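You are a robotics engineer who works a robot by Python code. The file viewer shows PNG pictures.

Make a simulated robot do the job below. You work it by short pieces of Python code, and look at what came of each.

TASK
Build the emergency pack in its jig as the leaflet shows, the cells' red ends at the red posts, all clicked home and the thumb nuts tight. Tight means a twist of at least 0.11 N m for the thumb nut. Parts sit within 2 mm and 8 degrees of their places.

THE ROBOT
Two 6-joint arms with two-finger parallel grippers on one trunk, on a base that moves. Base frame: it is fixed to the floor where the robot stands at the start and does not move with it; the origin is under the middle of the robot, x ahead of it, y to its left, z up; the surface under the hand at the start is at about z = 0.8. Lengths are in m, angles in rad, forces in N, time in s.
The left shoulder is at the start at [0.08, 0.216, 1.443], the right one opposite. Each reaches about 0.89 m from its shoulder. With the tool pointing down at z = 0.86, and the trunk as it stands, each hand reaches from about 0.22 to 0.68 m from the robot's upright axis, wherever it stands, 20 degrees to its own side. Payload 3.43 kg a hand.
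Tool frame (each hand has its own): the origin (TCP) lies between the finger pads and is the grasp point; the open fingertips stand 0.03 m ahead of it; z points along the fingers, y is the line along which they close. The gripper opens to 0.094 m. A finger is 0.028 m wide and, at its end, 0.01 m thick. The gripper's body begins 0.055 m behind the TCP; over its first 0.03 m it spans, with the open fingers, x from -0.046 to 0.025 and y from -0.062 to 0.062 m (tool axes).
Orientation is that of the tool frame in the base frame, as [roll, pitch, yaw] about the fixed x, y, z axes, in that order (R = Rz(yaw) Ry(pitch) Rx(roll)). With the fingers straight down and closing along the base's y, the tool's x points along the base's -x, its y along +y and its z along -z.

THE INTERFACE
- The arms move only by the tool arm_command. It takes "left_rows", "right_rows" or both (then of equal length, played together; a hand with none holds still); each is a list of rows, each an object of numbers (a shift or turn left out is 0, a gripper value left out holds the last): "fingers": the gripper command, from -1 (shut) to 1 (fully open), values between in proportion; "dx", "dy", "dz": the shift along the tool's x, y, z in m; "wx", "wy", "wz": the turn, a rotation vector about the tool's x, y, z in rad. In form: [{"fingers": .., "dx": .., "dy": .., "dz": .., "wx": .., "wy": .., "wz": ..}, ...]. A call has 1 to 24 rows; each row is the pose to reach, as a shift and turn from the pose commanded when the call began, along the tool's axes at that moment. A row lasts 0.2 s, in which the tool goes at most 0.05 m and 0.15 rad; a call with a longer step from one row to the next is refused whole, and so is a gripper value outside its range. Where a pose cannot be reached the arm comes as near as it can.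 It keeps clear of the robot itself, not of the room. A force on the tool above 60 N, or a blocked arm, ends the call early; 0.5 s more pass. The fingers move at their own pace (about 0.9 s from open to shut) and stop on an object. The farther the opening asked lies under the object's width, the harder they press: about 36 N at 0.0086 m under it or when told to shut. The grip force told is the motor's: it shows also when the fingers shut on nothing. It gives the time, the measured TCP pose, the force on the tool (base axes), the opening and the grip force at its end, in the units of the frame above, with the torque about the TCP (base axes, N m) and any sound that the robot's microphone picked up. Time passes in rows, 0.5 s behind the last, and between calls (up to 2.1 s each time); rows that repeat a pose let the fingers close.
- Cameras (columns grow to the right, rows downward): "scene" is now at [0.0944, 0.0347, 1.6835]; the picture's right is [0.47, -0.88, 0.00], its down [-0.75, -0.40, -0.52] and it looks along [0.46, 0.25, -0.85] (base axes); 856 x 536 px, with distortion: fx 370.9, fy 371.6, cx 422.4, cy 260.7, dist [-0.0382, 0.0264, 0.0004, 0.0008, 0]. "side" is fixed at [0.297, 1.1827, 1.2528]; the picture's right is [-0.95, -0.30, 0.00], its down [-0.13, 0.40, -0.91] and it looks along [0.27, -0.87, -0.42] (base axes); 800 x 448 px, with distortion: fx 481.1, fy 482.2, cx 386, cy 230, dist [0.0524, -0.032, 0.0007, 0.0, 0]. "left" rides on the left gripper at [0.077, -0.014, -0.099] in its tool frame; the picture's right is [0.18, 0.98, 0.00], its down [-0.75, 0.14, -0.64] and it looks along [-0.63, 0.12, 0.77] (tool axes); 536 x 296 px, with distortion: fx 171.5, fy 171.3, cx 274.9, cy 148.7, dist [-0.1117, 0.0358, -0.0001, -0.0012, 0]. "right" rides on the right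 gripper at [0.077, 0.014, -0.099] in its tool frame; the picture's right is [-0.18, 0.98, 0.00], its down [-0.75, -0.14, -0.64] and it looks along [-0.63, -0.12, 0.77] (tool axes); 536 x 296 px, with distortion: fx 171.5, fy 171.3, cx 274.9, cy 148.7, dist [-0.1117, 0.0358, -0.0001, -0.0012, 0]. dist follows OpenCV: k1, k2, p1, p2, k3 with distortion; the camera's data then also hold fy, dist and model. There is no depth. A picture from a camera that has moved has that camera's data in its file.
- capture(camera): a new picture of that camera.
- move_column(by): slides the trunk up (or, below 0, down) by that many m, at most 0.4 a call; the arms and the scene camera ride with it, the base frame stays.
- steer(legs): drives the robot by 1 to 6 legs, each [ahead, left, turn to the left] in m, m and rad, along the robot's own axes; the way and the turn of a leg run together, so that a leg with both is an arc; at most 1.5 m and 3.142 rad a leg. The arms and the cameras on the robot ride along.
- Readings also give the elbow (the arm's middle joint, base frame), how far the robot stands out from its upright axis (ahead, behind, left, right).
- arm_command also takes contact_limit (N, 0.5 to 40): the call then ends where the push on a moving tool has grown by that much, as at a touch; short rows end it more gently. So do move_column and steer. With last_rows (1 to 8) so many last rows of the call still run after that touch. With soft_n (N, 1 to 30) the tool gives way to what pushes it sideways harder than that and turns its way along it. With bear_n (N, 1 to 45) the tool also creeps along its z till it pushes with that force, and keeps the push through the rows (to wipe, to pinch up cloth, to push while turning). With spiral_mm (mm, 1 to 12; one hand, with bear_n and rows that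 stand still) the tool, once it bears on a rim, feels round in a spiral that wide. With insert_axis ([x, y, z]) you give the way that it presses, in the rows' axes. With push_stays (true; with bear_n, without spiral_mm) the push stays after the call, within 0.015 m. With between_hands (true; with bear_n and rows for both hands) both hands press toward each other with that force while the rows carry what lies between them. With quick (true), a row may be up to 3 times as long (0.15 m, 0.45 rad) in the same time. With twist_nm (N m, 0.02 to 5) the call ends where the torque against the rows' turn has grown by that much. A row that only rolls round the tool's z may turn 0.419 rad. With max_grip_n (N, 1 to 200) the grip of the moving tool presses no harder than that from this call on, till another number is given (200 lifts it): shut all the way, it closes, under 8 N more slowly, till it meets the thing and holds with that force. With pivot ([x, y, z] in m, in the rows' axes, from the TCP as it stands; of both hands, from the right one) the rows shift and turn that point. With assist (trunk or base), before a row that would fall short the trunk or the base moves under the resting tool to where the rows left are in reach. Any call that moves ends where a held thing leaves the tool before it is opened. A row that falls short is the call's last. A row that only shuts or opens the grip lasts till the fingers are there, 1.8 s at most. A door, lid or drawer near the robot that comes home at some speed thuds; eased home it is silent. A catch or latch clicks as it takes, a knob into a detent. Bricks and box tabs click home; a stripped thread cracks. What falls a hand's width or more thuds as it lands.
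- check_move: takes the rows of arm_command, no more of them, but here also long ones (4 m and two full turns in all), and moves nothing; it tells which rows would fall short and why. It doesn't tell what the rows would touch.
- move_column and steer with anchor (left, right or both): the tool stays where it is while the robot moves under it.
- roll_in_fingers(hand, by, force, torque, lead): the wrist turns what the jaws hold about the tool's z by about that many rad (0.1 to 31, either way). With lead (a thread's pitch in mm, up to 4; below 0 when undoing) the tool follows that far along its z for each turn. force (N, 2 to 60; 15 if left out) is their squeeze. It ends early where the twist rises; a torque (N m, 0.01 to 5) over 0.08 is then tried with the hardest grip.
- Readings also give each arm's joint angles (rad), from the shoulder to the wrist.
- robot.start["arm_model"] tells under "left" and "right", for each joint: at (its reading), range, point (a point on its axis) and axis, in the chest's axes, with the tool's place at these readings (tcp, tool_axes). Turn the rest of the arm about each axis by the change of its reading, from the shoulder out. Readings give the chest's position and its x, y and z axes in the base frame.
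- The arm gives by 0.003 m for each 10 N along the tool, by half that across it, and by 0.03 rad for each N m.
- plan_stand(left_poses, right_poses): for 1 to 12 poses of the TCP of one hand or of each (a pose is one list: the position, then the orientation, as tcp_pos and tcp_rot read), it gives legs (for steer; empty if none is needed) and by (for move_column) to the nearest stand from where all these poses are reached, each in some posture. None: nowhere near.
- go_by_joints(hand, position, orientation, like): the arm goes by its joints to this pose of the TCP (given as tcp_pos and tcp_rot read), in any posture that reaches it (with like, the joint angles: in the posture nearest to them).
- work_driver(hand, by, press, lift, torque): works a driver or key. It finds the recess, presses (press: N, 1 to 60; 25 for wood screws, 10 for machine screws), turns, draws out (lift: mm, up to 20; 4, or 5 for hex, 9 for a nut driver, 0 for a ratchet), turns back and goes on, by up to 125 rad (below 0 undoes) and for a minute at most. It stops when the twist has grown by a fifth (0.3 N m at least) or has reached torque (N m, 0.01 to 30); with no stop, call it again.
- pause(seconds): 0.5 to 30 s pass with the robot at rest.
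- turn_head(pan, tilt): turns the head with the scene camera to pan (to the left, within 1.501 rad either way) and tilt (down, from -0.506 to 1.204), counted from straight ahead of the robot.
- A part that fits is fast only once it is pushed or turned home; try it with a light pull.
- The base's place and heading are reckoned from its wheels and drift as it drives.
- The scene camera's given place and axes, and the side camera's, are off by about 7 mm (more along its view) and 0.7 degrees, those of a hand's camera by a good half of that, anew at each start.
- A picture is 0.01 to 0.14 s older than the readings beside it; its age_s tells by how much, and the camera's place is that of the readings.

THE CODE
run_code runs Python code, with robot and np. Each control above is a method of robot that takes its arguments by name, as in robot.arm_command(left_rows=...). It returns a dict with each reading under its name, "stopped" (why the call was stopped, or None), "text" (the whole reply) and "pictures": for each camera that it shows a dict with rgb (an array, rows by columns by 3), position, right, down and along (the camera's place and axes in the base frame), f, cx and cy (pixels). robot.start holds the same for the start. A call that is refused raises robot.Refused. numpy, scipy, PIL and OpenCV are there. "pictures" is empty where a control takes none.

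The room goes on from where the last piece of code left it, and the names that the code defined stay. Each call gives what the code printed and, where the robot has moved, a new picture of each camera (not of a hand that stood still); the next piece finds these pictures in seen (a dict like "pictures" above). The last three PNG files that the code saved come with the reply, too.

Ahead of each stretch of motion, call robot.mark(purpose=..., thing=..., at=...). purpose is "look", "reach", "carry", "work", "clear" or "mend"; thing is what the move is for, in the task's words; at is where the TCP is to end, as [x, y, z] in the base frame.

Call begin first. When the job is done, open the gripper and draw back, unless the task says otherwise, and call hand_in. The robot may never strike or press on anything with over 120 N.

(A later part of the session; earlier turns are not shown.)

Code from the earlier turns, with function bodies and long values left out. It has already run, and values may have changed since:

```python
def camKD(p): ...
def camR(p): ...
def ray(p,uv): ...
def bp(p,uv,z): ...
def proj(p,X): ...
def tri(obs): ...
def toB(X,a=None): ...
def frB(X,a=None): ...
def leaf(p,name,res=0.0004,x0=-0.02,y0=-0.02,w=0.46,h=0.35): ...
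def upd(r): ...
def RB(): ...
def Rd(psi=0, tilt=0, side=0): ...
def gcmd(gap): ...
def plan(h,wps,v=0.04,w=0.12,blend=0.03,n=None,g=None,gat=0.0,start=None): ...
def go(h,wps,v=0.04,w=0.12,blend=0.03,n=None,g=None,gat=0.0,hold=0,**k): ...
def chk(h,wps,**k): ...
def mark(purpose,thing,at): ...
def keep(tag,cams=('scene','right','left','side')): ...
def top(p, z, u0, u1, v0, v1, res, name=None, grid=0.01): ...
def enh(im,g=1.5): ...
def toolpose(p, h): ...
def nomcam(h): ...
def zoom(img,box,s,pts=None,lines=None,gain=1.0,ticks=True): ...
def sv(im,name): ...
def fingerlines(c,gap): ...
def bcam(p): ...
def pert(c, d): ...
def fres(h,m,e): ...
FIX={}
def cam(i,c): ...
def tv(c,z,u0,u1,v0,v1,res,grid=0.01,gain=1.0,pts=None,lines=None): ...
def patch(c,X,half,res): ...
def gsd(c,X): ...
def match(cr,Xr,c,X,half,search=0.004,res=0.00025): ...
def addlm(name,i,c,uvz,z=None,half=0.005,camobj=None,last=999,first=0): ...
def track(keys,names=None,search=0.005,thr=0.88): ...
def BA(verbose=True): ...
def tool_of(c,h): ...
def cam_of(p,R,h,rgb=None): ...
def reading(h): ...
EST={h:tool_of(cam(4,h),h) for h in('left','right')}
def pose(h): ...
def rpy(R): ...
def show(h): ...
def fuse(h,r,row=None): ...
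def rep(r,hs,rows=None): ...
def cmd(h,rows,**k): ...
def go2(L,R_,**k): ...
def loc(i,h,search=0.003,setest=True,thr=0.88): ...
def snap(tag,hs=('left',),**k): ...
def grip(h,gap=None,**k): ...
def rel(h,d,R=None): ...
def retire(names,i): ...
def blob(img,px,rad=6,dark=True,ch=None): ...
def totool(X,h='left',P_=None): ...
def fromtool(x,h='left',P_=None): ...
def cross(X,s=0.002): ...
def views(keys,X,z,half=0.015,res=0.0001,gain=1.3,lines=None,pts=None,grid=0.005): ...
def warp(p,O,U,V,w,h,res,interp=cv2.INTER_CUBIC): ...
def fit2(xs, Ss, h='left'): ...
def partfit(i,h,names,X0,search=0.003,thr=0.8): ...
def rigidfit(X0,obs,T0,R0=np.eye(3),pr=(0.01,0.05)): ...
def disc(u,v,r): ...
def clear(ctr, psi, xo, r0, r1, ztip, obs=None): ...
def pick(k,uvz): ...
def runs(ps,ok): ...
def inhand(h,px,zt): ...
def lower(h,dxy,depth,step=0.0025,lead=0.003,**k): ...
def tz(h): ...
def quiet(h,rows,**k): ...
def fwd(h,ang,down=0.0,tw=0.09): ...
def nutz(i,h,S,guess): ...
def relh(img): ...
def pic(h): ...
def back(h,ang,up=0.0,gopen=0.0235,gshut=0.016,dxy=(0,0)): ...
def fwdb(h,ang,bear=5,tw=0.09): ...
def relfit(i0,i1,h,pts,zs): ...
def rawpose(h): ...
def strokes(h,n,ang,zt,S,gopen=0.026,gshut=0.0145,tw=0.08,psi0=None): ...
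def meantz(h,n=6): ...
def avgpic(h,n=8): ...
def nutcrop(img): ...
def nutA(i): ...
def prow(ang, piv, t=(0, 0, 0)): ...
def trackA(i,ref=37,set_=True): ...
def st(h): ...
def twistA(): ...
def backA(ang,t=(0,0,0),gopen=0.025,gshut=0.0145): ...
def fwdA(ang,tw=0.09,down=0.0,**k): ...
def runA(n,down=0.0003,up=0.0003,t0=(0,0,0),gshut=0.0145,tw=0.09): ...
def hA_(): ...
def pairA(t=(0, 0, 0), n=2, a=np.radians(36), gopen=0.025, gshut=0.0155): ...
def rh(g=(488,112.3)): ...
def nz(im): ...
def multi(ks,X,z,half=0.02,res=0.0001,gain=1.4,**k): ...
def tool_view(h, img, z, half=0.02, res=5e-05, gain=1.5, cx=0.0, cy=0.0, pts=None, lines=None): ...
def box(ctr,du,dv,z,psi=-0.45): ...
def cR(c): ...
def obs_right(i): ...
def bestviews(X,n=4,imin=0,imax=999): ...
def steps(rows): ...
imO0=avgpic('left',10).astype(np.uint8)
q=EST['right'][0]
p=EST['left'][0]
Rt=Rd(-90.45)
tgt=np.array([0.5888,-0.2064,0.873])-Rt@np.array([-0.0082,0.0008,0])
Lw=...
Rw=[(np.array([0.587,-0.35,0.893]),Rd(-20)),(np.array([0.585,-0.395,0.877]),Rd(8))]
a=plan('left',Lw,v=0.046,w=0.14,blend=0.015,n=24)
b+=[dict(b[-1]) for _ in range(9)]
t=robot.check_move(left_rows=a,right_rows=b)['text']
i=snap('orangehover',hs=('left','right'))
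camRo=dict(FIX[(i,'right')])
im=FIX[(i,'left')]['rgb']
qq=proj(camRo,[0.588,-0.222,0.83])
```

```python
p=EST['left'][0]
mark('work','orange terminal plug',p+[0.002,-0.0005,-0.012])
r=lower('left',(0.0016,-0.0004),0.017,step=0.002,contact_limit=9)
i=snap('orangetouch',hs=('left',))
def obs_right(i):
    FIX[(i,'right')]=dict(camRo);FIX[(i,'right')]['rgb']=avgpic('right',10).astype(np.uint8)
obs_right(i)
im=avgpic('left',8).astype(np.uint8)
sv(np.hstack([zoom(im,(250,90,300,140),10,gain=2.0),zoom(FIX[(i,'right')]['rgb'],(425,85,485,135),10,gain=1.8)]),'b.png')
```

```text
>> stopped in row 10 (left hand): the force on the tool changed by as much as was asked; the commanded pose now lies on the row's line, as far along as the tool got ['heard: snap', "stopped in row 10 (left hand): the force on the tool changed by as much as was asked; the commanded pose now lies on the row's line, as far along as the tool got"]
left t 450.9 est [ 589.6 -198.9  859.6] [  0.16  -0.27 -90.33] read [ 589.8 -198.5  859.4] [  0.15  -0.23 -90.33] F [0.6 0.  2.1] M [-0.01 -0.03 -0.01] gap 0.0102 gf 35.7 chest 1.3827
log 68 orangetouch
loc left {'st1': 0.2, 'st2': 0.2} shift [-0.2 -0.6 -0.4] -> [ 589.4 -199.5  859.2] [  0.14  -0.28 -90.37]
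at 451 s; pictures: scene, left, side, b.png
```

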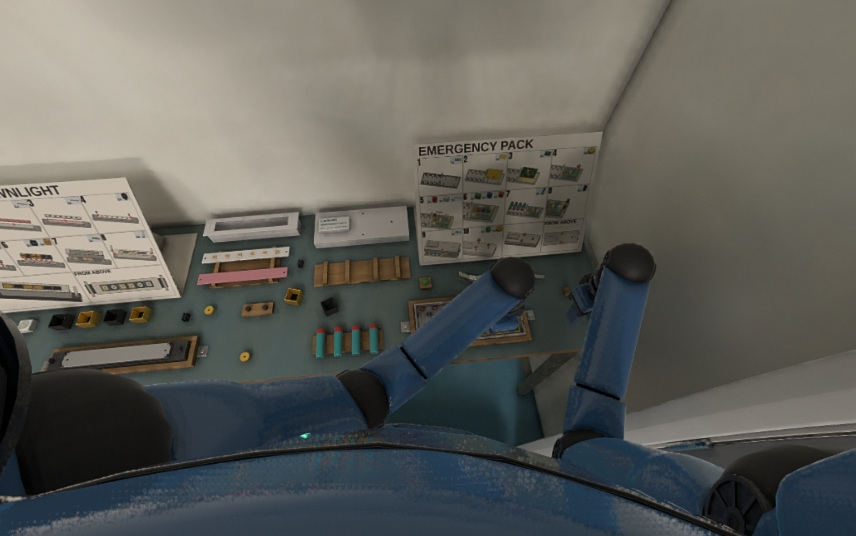

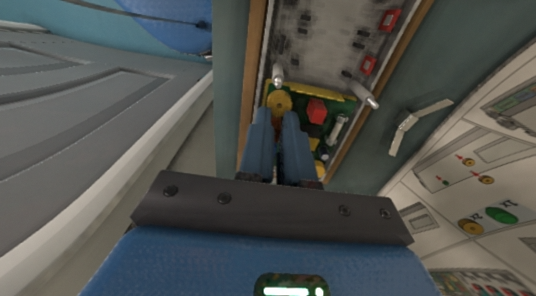

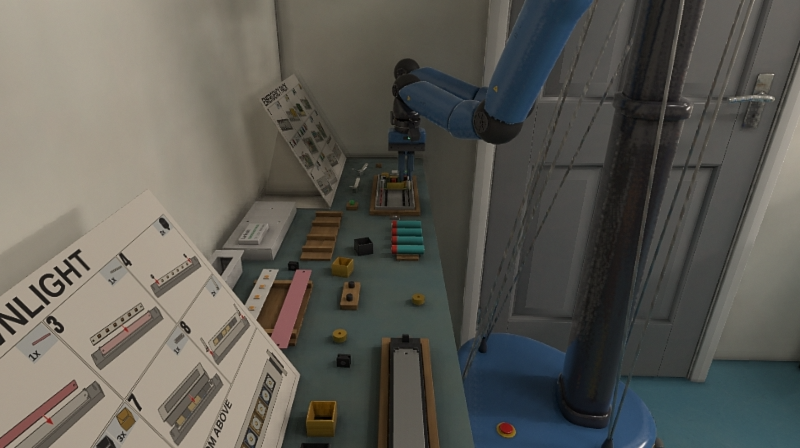

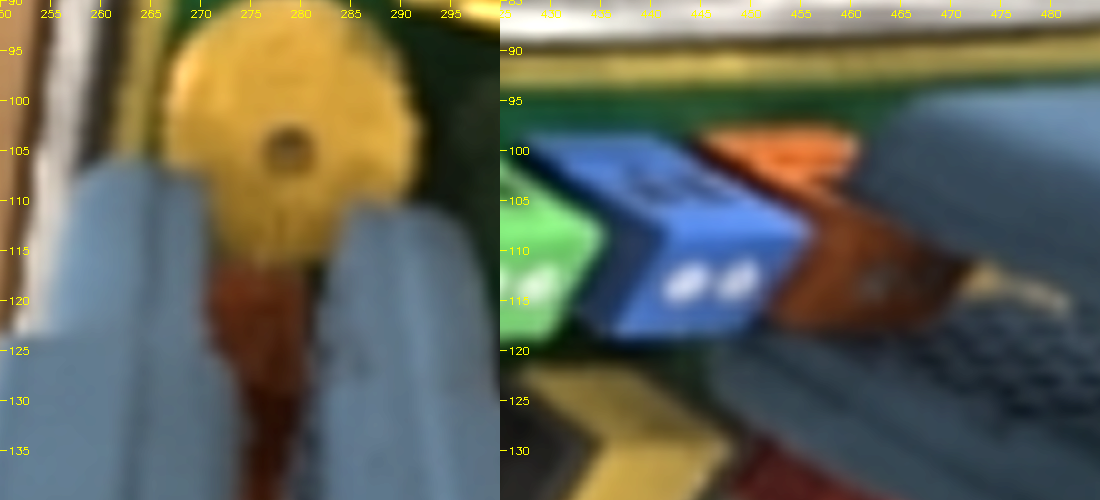

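```python
ks=bestviews([0.618,-0.10,0.812],8,imin=1)
ks2=bestviews([0.595,0.128,0.82],6,imin=1)
sv(np.vstack([np.hstack([tv(cam(*k),0.815,0.560,0.675,-0.175,-0.02,0.00025,0.01,1.6) for k in ks[j:j+2]]) for j in(0,2)]),'a.png')
sv(np.vstack([np.hstack([tv(cam(*k),0.815,0.560,0.675,-0.175,-0.02,0.00025,0.01,1.6) for k in ks[j:j+2]]) for j in(4,6)]),'b.png')
sv(np.vstack([np.hstack([tv(cam(*k),0.82,0.540,0.655,0.045,0.215,0.00027,0.01,1.4) for k in ks2[j:j+2]]) for j in(0,2)]),'c.png')
```

```text
[((64, 'right'), array([607.,  60., 941.])), ((4, 'right'), array([ 591., -237., 1009.])), ((8, 'left'), array([ 564., -117.,  994.])), ((10, 'left'), array([ 541., -179.,  948.])), ((3, 'right'), array([ 591., -237., 1068.])), ((15, 'left'), array([ 544., -225.,  955.]))]
[((36, 'left'), array([523., 293., 935.])), ((16, 'left'), array([514., 293., 968.])), ((8, 'left'), array([ 564., -117.,  994.])), ((43, 'left'), array([585., 431., 938.])), ((48, 'left'), array([515., 433., 964.]))]
Traceback (most recent call last):
  File "code120", line 5, in <module>
    sv(np.vstack([np.hstack([tv(cam(*k),0.815,0.560,0.675,-0.175,-0.02,0.00025,0.01,1.6) for k in ks[j:j+2]]) for j in(4,6)]),'b.png')
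                  ~~~~~~~~~^^^^^^^^^^^^^^^^^^^^^^^^^^^^^^^^^^^^^^^^^^^^^^^^^^^^^^^^^^^^^^^^^^^^^^^^^^^^^^^^^^
ValueError: need at least one array to concatenate
at 451 s; pictures: a.png
```

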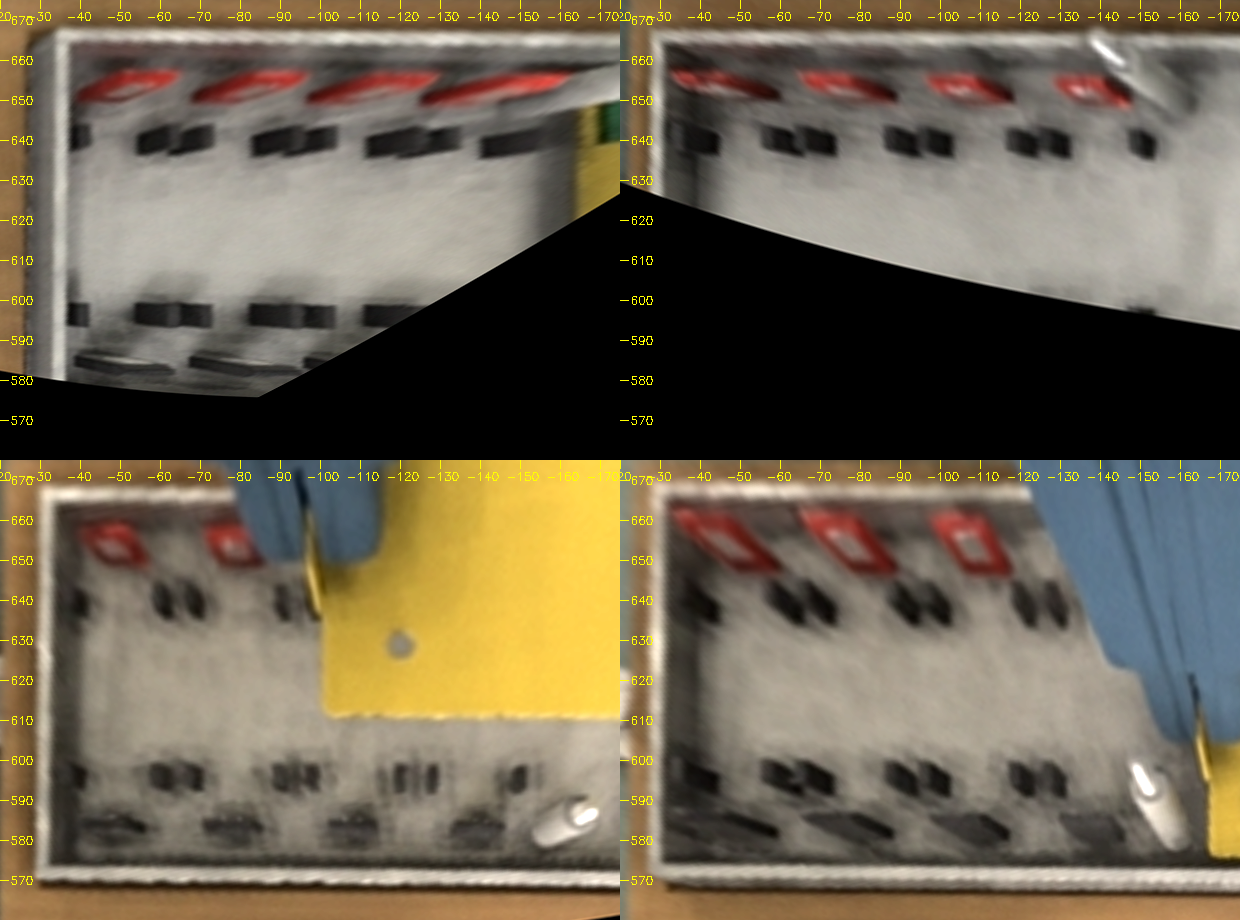

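```python
ks=[(44,'left'),(47,'left'),(67,'left'),(54,'left')]
sv(np.vstack([np.hstack([tv(cam(*k),0.815,0.560,0.675,-0.175,-0.07,0.0002,0.01,1.7) for k in ks[j:j+2]]) for j in(0,2)]),'a.png')
ks2=[(36,'left'),(8,'left'),(68,'scene'),(1,'left')]
sv(np.vstack([np.hstack([tv(cam(*k),0.82,0.540,0.655,0.045,0.215,0.00027,0.01,1.4) for k in ks2[j:j+2]]) for j in(0,2)]),'c.png')
sd=avgpic('side',12).astype(np.uint8)
sv(zoom(sd,(360,170,440,270),9,gain=1.5),'b.png')
```

```text
at 451 s; pictures: a.png, c.png, b.png
```

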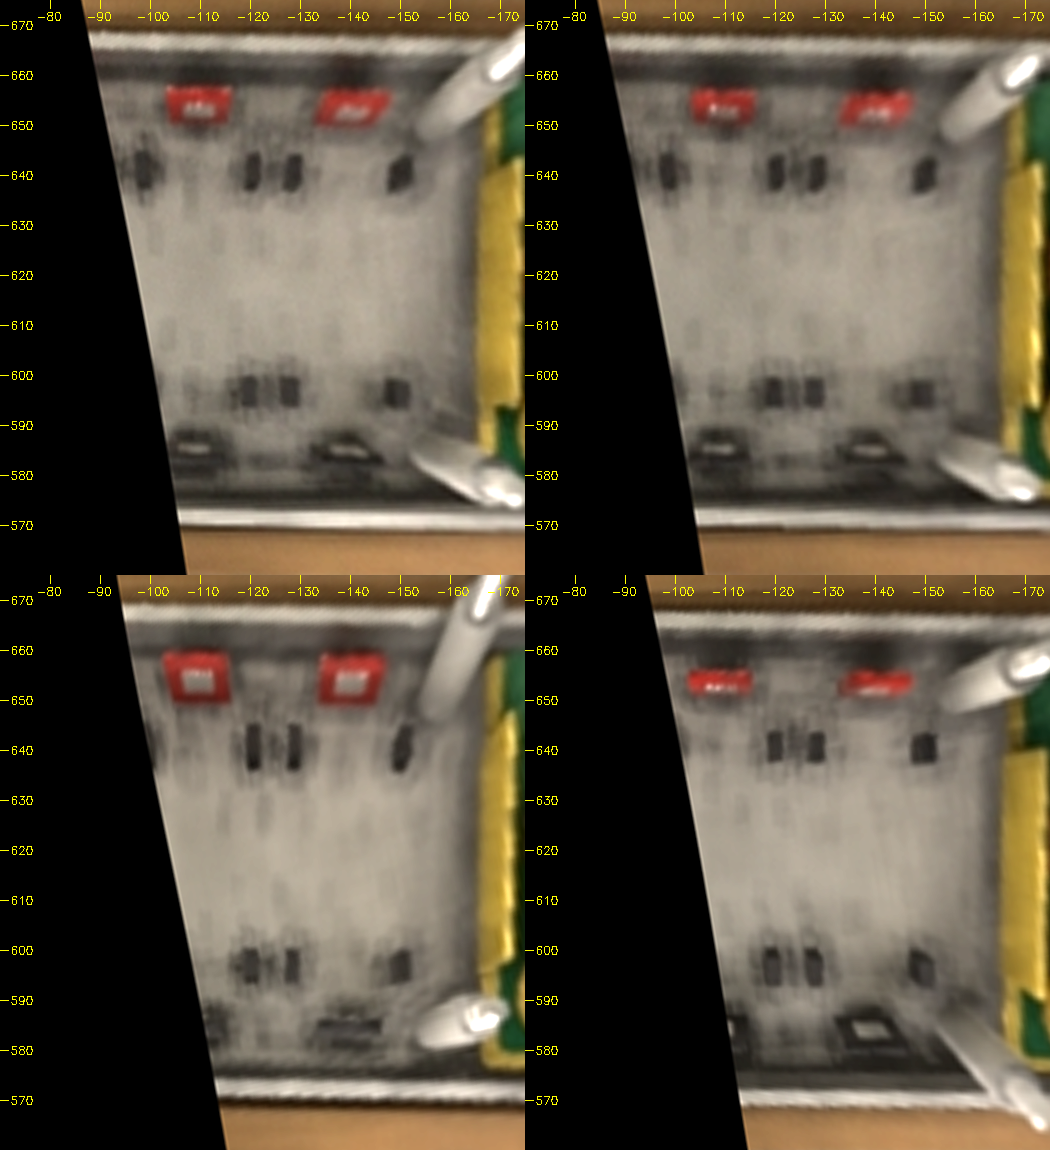

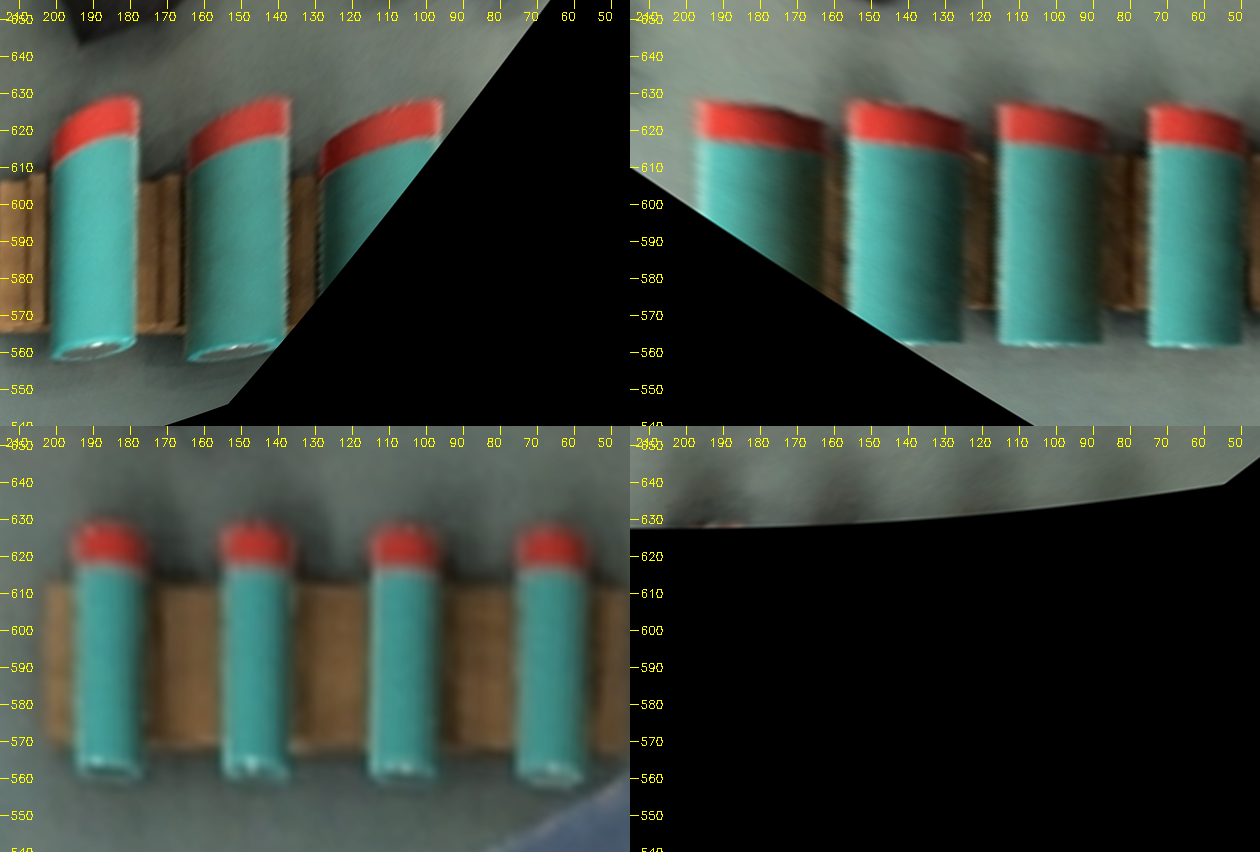

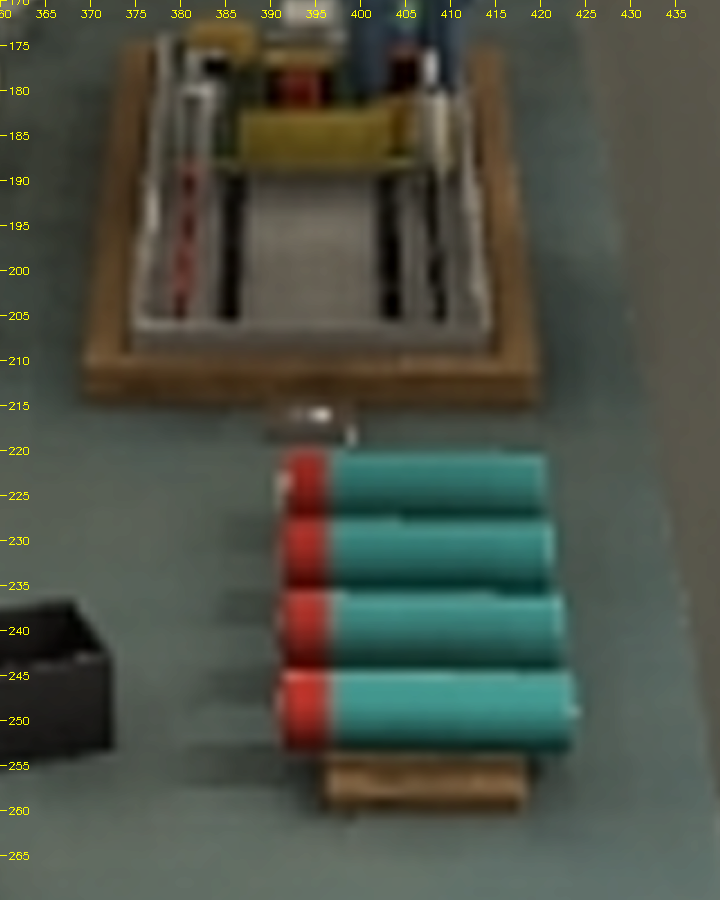

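```python
p=EST['left'][0]
mark('clear','orange terminal plug',p+[0,0,0.036])
r=grip('left',0.0155)
r=go('left',[(p+[0,0,0.036],None)],v=0.025)
i=snap('orangeout',hs=('left',));obs_right(i)
sv(zoom(FIX[(i,'right')]['rgb'],(395,85,495,135),10,gain=1.6),'c.png')
Rc=Rd(-0.45)
mark('reach','cell',[0.5942,0.0652,0.8435])
wps=[(np.array([0.600,-0.13,0.900]),Rd(-68)),(np.array([0.596,0.05,0.890]),Rd(-4)),(np.array([0.5942,0.0652,0.868]),Rc)]
t=robot.check_move(left_rows=plan('left',wps,v=0.04,w=0.135,blend=0.02))['text'];print(t)
r=go('left',wps,v=0.04,w=0.135,blend=0.02,g=0.029,gat=0.15)
i=snap('overcell1',hs=('left',))
FIX[(i,'left')]['rgb']=avgpic('left',8).astype(np.uint8)
sv(tv(cam(i,'left'),0.8164,0.545,0.645,0.03,0.17,0.00014,0.01,1.3),'a.png')
```

```text
left t 451.6 est [ 589.4 -199.3  859.2] [  0.14  -0.26 -90.35] read [ 589.9 -198.6  859. ] [  0.15  -0.17 -90.33] F [-0.5 -0.8  0. ] M [-0.01  0.    0.  ] gap 0.0156 gf 0.1 chest 1.3828
left t 452.5 est [ 589.2 -199.4  895.8] [  0.19  -0.25 -90.35] read [ 589.5 -198.6  897.3] [  0.26  -0.23 -90.33] F [-0.9 -0.5  0.4] M [0.02 0.   0.01] gap 0.0156 gf 0.2 chest 1.3828
log 69 orangeout
loc left {'bp2': 0.6, 'st1': 0.1, 'st2': 0.2} shift [-0.7 -0.3  0.6] -> [ 588.5 -199.7  896.4] [  0.15  -0.31 -90.39]
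every row is in reach
left t 455.8 est [595.   65.  867.5] [ 0.06  0.34 -0.77] read [595.   65.9 867. ] [ 0.09  0.23 -0.77] F [ 0.5  1.1 -0.3] M [-0.01  0.01  0.01] gap 0.0291 gf 0.1 chest 1.3828
log 70 overcell1
loc left {'jigFL': 0.2, 'st2': 0.5, 'bp3': 0.2, 'bp4': 0.3, 'wallFL': 0.3} shift [ 0.4 -0.1 -0.3] -> [595.4  64.9 867.3] [ 0.06  0.34 -0.63]
at 456 s; pictures: scene, left, side, c.png, a.png
```

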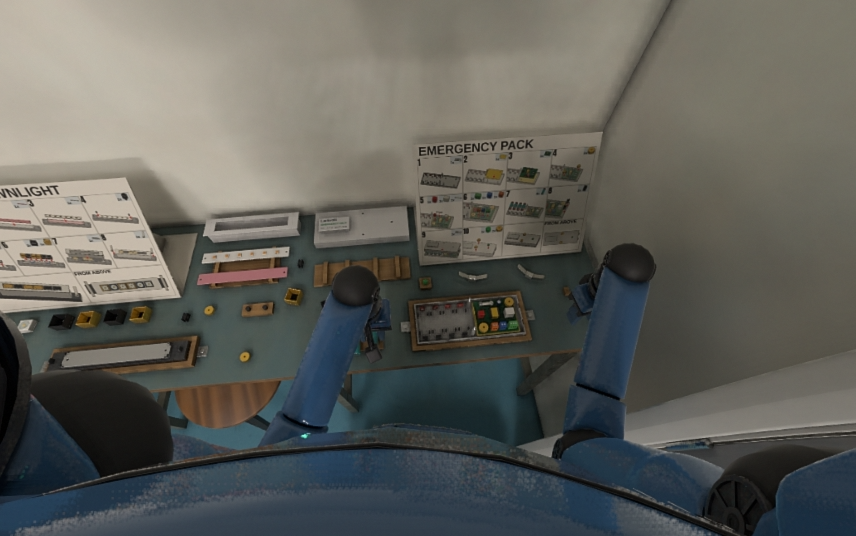

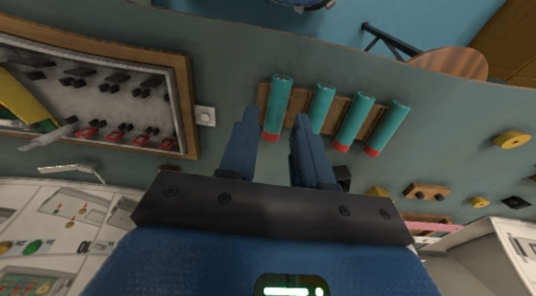

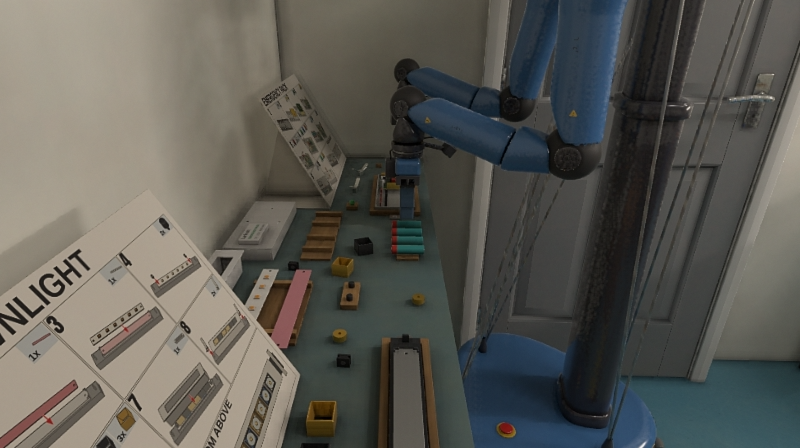

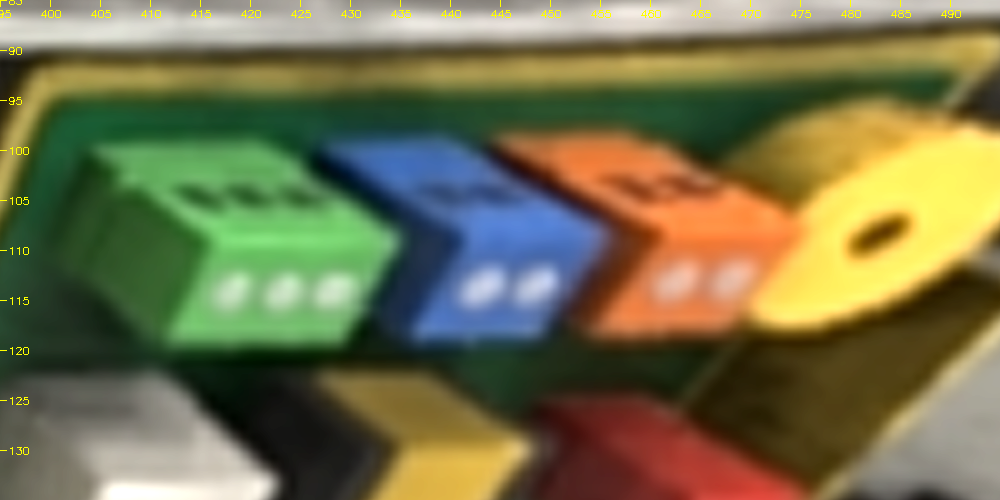

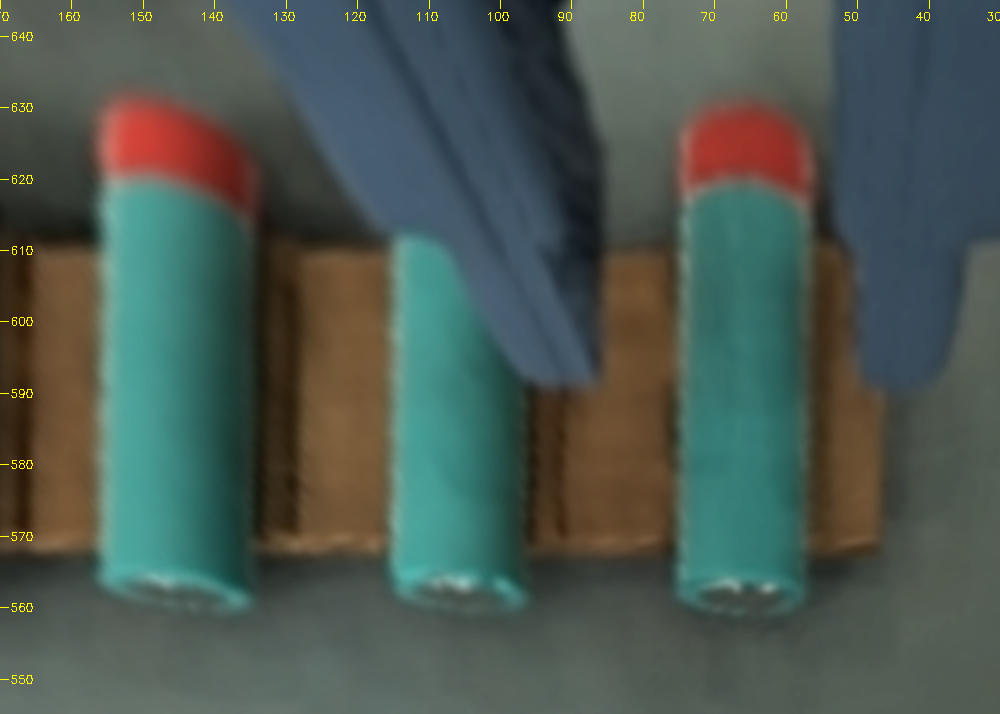

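```python
T=np.array([0.5938,0.0650,0.8432])
r=go('left',[(T+[0,0,0.010],Rc),(T,Rc)],v=0.012,hold=0)
r=grip('left')
i=snap('cell1grip',hs=('left',))
imC0=avgpic('left',10).astype(np.uint8)
ztC=EST['left'][0][2]-0.8164;print(ztC)
def cellview(im,zt): return tool_view('left',im,zt,half=0.02,res=0.00008,gain=1.3,cx=0.022)
sv(np.hstack([cellview(imC0,ztC),tool_view('left',imC0,ztC,half=0.045,res=0.00018,gain=1.3)]),'a.png')
```

```text
left t 457.3 est [593.7  65.5 843.5] [ 0.05 -0.05 -0.38] read [593.6  66.5 843.2] [ 0.09 -0.17 -0.37] F [ 0.1  0.4 -0.2] M [-0.02  0.01  0.  ] gap 0.0291 gf 0.0 chest 1.3828
left t 458.0 est [593.7  65.8 843.6] [ 0.09 -0.09 -0.34] read [593.6  66.4 842.7] [ 0.09 -0.17 -0.37] F [-0.1 -0.5  0. ] M [ 0.03  0.   -0.03] gap 0.0164 gf 36.0 chest 1.3828
log 71 cell1grip
loc left {'bp3': 0.2, 'bp4': 0.2} shift [0.7 0.5 0.3] -> [594.4  66.3 843.9] [ 0.1  -0.13 -0.33]
0.027480968025795804
at 458 s; pictures: scene, left, side, a.png
```

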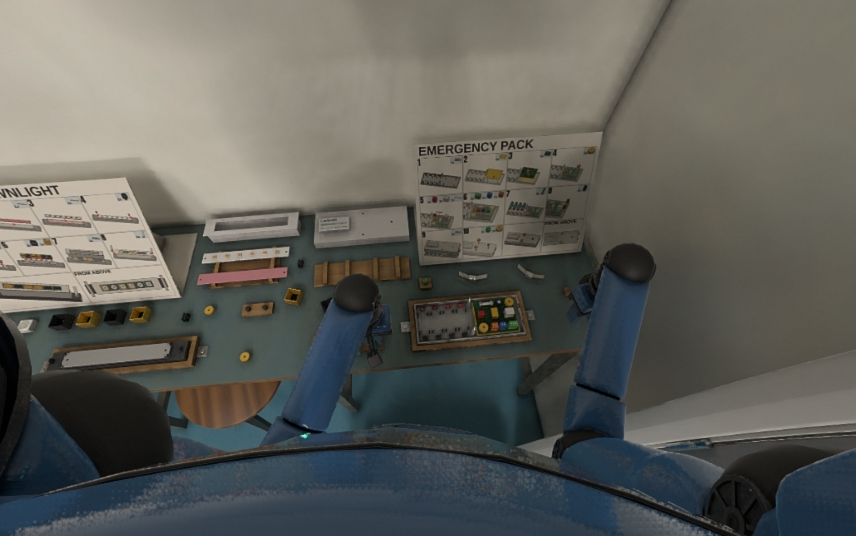

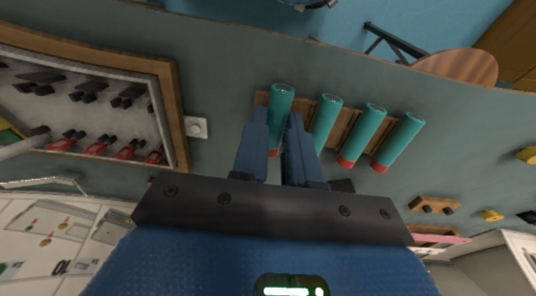

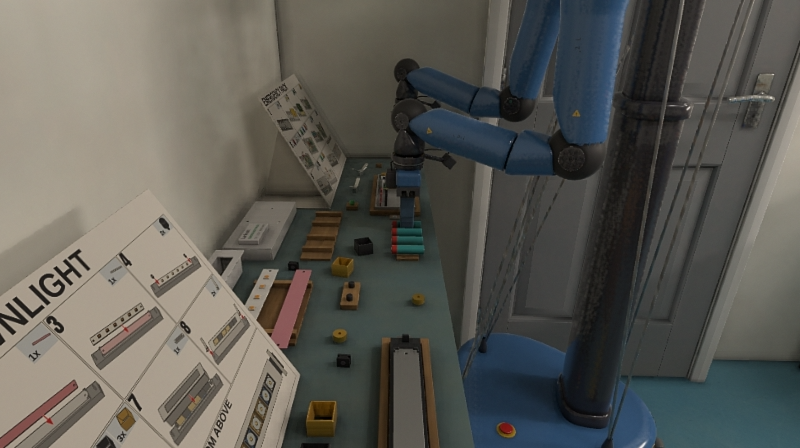

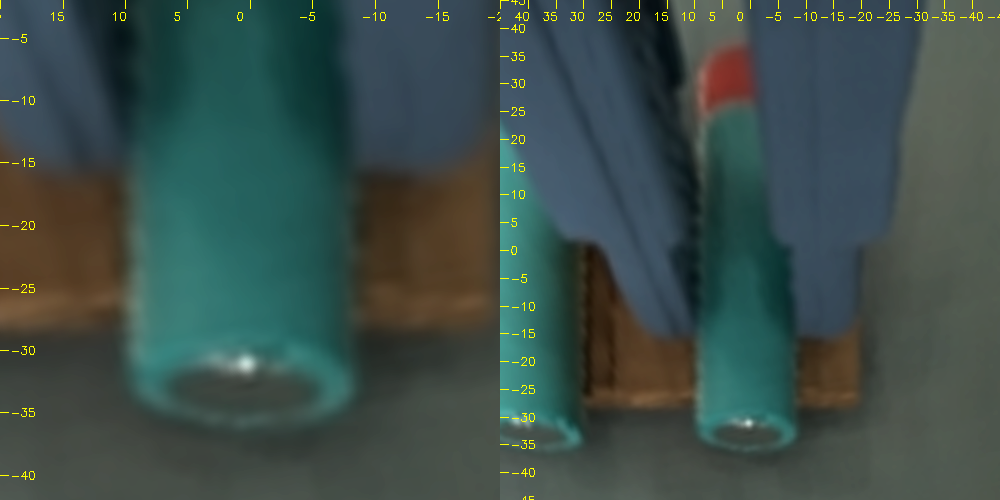

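```python
tgt=np.array([0.6185,-0.1392,0.862])-Rc@np.array([0.0003,0.0007,0])
mark('carry','cell',[tgt[0],tgt[1],0.8445])
p=EST['left'][0]
wps=[(p+[0,0,0.025],None),(np.array([0.600,0.03,0.878]),Rc),(np.array([tgt[0]-0.001,tgt[1]+0.012,0.878]),Rc),(tgt,Rc)]
r=go('left',wps,v=0.035,blend=0.015,hold=1)
i=snap('cell1hover',hs=('left',));obs_right(i)
im=avgpic('left',10).astype(np.uint8);FIX[(i,'left')]['rgb']=im
sv(np.hstack([cellview(im,ztC),tv(cam(i,'left'),0.817,0.570,0.620,-0.165,-0.095,0.0001,0.005,1.6)]),'a.png')
```

```text
left t 460.2 est [ 618.8 -139.9  861.9] [ 0.09 -0.15 -0.36] read [ 619.2 -139.1  861. ] [ 0.09 -0.17 -0.37] F [-0.2  0.1 -1.4] M [-0.02  0.01  0.01] gap 0.0164 gf 35.8 chest 1.3828
log 72 cell1hover
loc left {'jigFR': 0.1, 'bp1': 0.2, 'bp2': 0.7, 'st3': 0.7, 'bp3': 0.3, 'bp4': 0.3, 'jigNL': 0.8, 'boltL': 0.3, 'wallNL': 0.7, 'wallFR': 0.5} shift [-0.2 -0.2  0.2] -> [ 618.7 -140.2  862.2] [ 0.06 -0.09 -0.36]
at 460 s; pictures: scene, left, side, a.png
```

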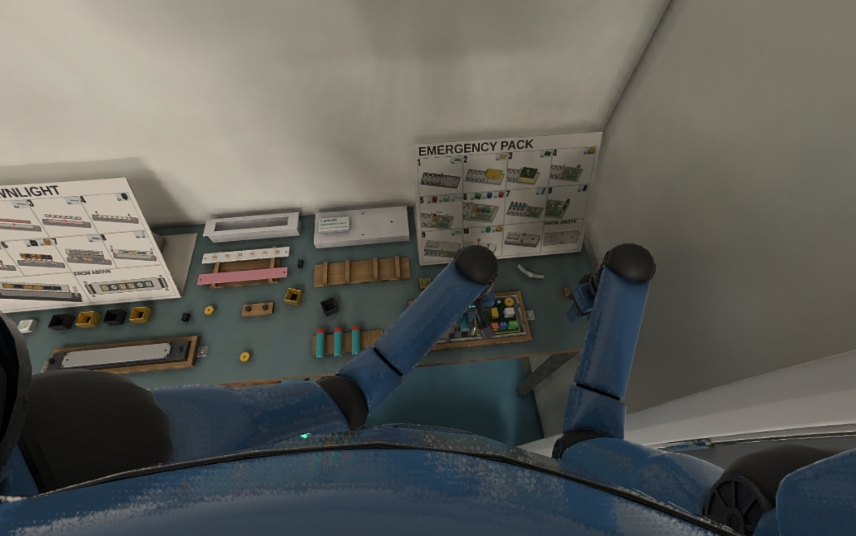

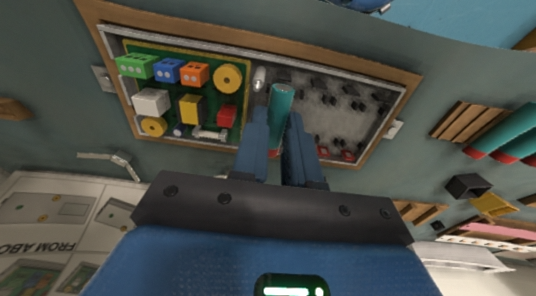

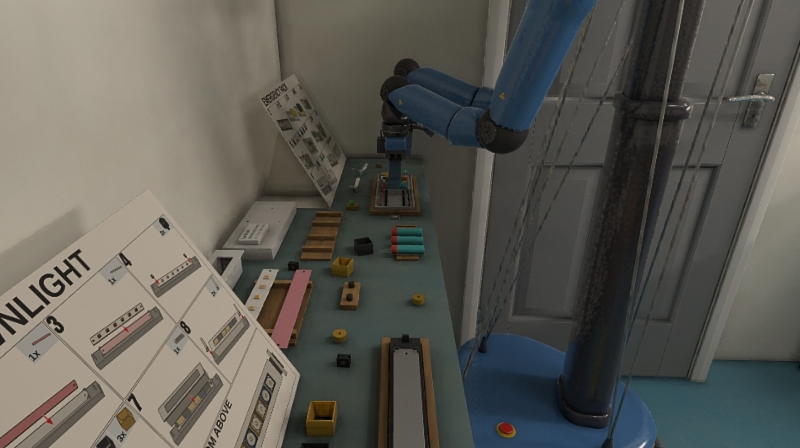

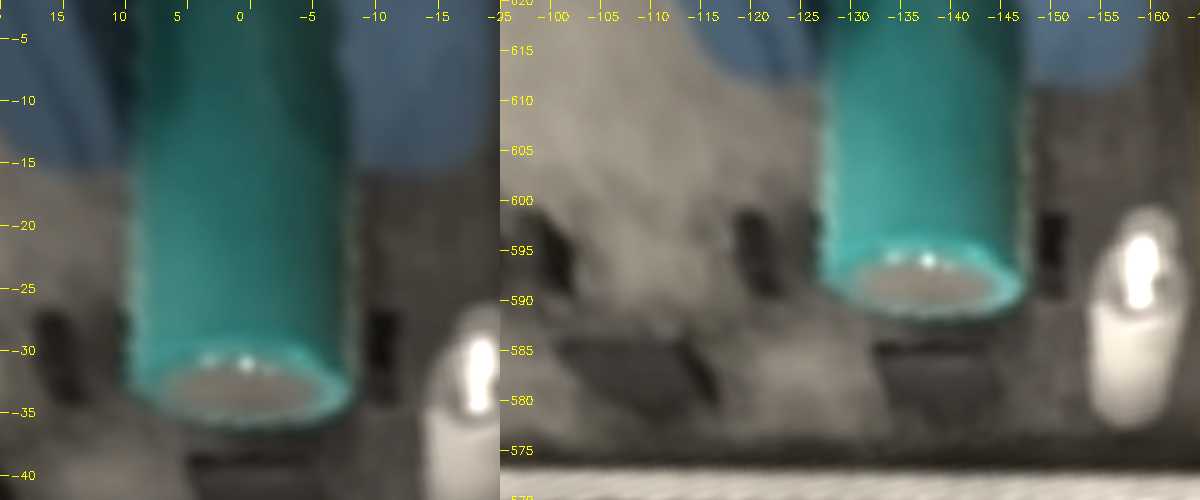

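```python
p=EST['left'][0]
mark('work','cell',p+[0,0,-0.018])
r=lower('left',(-0.0003,0.0),0.023,step=0.003,contact_limit=10)
i=snap('cell1touch',hs=('left',));obs_right(i)
im=avgpic('left',10).astype(np.uint8);FIX[(i,'left')]['rgb']=im
sv(np.hstack([cellview(im,ztC),tv(cam(i,'left'),0.817,0.570,0.620,-0.165,-0.095,0.0001,0.005,1.6)]),'a.png')
```

```text
>> stopped in row 9 (left hand): the force on the tool changed by as much as was asked; the commanded pose now lies on the row's line, as far along as the tool got ['heard: snap', "stopped in row 9 (left hand): the force on the tool changed by as much as was asked; the commanded pose now lies on the row's line, as far along as the tool got"]
left t 462.5 est [ 617.6 -140.4  846.2] [ 0.12 -0.11 -0.41] read [ 618.3 -139.7  846.1] [ 0.09 -0.17 -0.37] F [-0.6  0.5  1.4] M [-0.03  0.03  0.02] gap 0.0164 gf 35.5 chest 1.3827
log 73 cell1touch
loc left {'jigFR': 0.2, 'bp1': 0.4, 'bp2': 1.2, 'st3': 0.9, 'bp3': 0.4, 'bp4': 0.1, 'jigNL': 0.8, 'boltL': 0.3, 'wallNL': 0.6, 'wallFR': 0.3, 'wallNR': 0.3} shift [-0.2  0.3  0.7] -> [ 617.5 -140.1  847. ] [ 0.06 -0.13 -0.36]
at 462 s; pictures: scene, left, side, a.png
```

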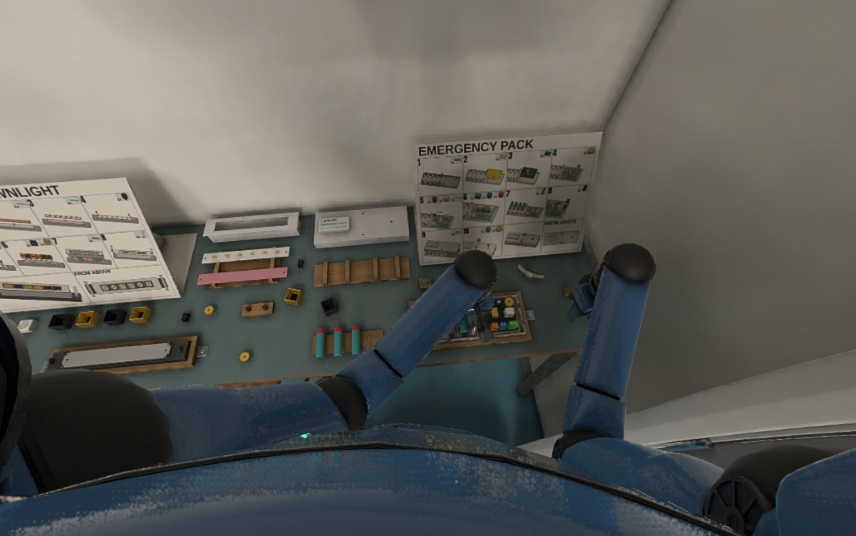

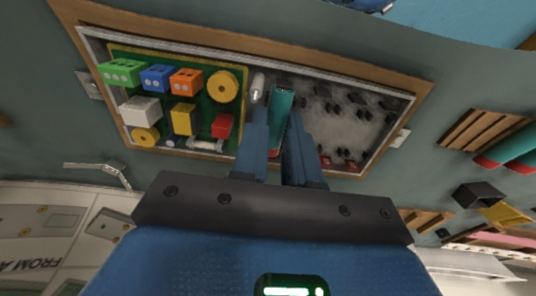

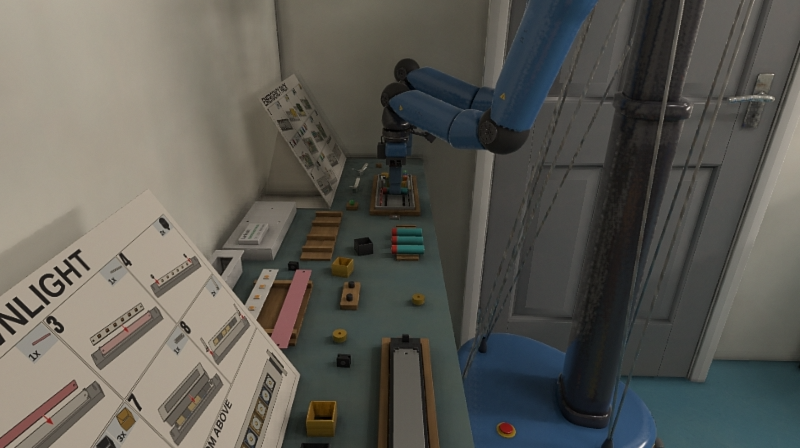

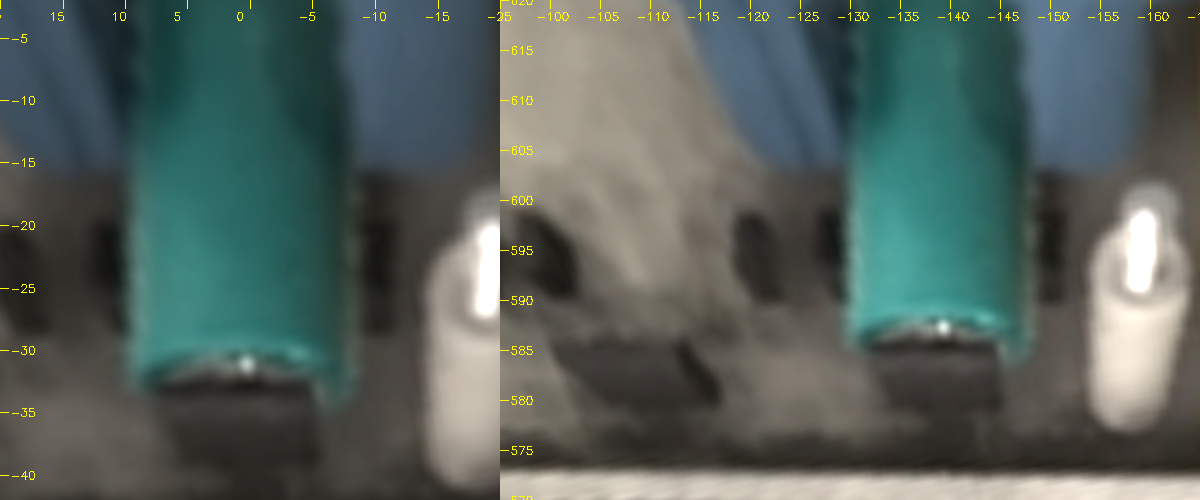

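```python
def fetch_cell(uc,vc,shift=0.0):
    p,R=EST['left']
    mark('clear','cell',p+[0,0,0.03])
    r=cmd('left',[dict(fingers=gcmd(0.0205),dy=shift)]*2)
    T=np.array([uc-0.0003,vc-0.0007,0.8430])
    mark('reach','cell',T)
    p=EST['left'][0]
    wps=[(p+[0,0,0.022],None),(np.array([p[0]-0.002,p[1]+0.03,0.876]),Rc),(np.array([T[0],T[1]-0.012,0.874]),Rc),(T+[0,0,0.017],Rc)]
    rows=plan('left',wps,v=0.035,blend=0.012)
    for row in rows[3:]: row['fingers']=gcmd(0.029)
    r=cmd('left',rows)
    r=go('left',[(T+[0,0,0.008],Rc),(T,Rc)],v=0.012)
    r=grip('left')
    i=snap('cellgrip',hs=('left',));obs_right(i)
    im=avgpic('left',8).astype(np.uint8);FIX[(i,'left')]['rgb']=im
    return i,im
i,imC1=fetch_cell(0.5945,0.1057)
ztC=EST['left'][0][2]-0.8164;print(ztC)
sv(np.hstack([cellview(imC1,ztC),cellview(imC0,0.0275)]),'a.png')
sv(views([(i,'scene'),(i,'right')],[0.618,-0.13],0.819,half=0.05,res=0.0002,gain=1.5),'b.png')
```

```text
left t 463.2 est [ 617.5 -140.2  846.7] [ 0.09 -0.12 -0.38] read [ 618.4 -139.7  845.7] [ 0.09 -0.17 -0.37] F [ 0.  -0.3  0. ] M [0.01 0.04 0.04] gap 0.0206 gf 0.1 chest 1.3828
left t 465.6 est [595.1 105.9 859.9] [ 0.03 -0.12 -0.37] read [595.2 106.2 859.1] [-0.03 -0.17 -0.37] F [ 0.5 -0.1  0.5] M [ 0.02 -0.03  0.  ] gap 0.0286 gf 0.1 chest 1.3828
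left t 466.5 est [594.7 105.1 843.3] [ 0.11  0.2  -0.71] read [594.7 105.5 844.8] [ 0.09  0.17 -0.71] F [-0.7 -0.4  0.5] M [ 0.02  0.02 -0.03] gap 0.0286 gf 0.1 chest 1.3828
left t 467.3 est [594.5 104.9 843.4] [ 0.12  0.18 -0.72] read [595.3 104.2 843.3] [ 0.09  0.06 -0.71] F [-0.6  0.1 -0.3] M [-0.01  0.03  0.03] gap 0.0168 gf 36.0 chest 1.3828
log 74 cellgrip
loc left {'kb2': 0.3, 'bp3': 0.0, 'bp4': 0.4, 'wallFL': 0.2} shift [ 0.5 -0.3  0.1] -> [595.  104.5 843.5] [ 0.12  0.15 -0.85]
0.02708088760796956
at 467 s; pictures: scene, left, side, a.png, b.png
```

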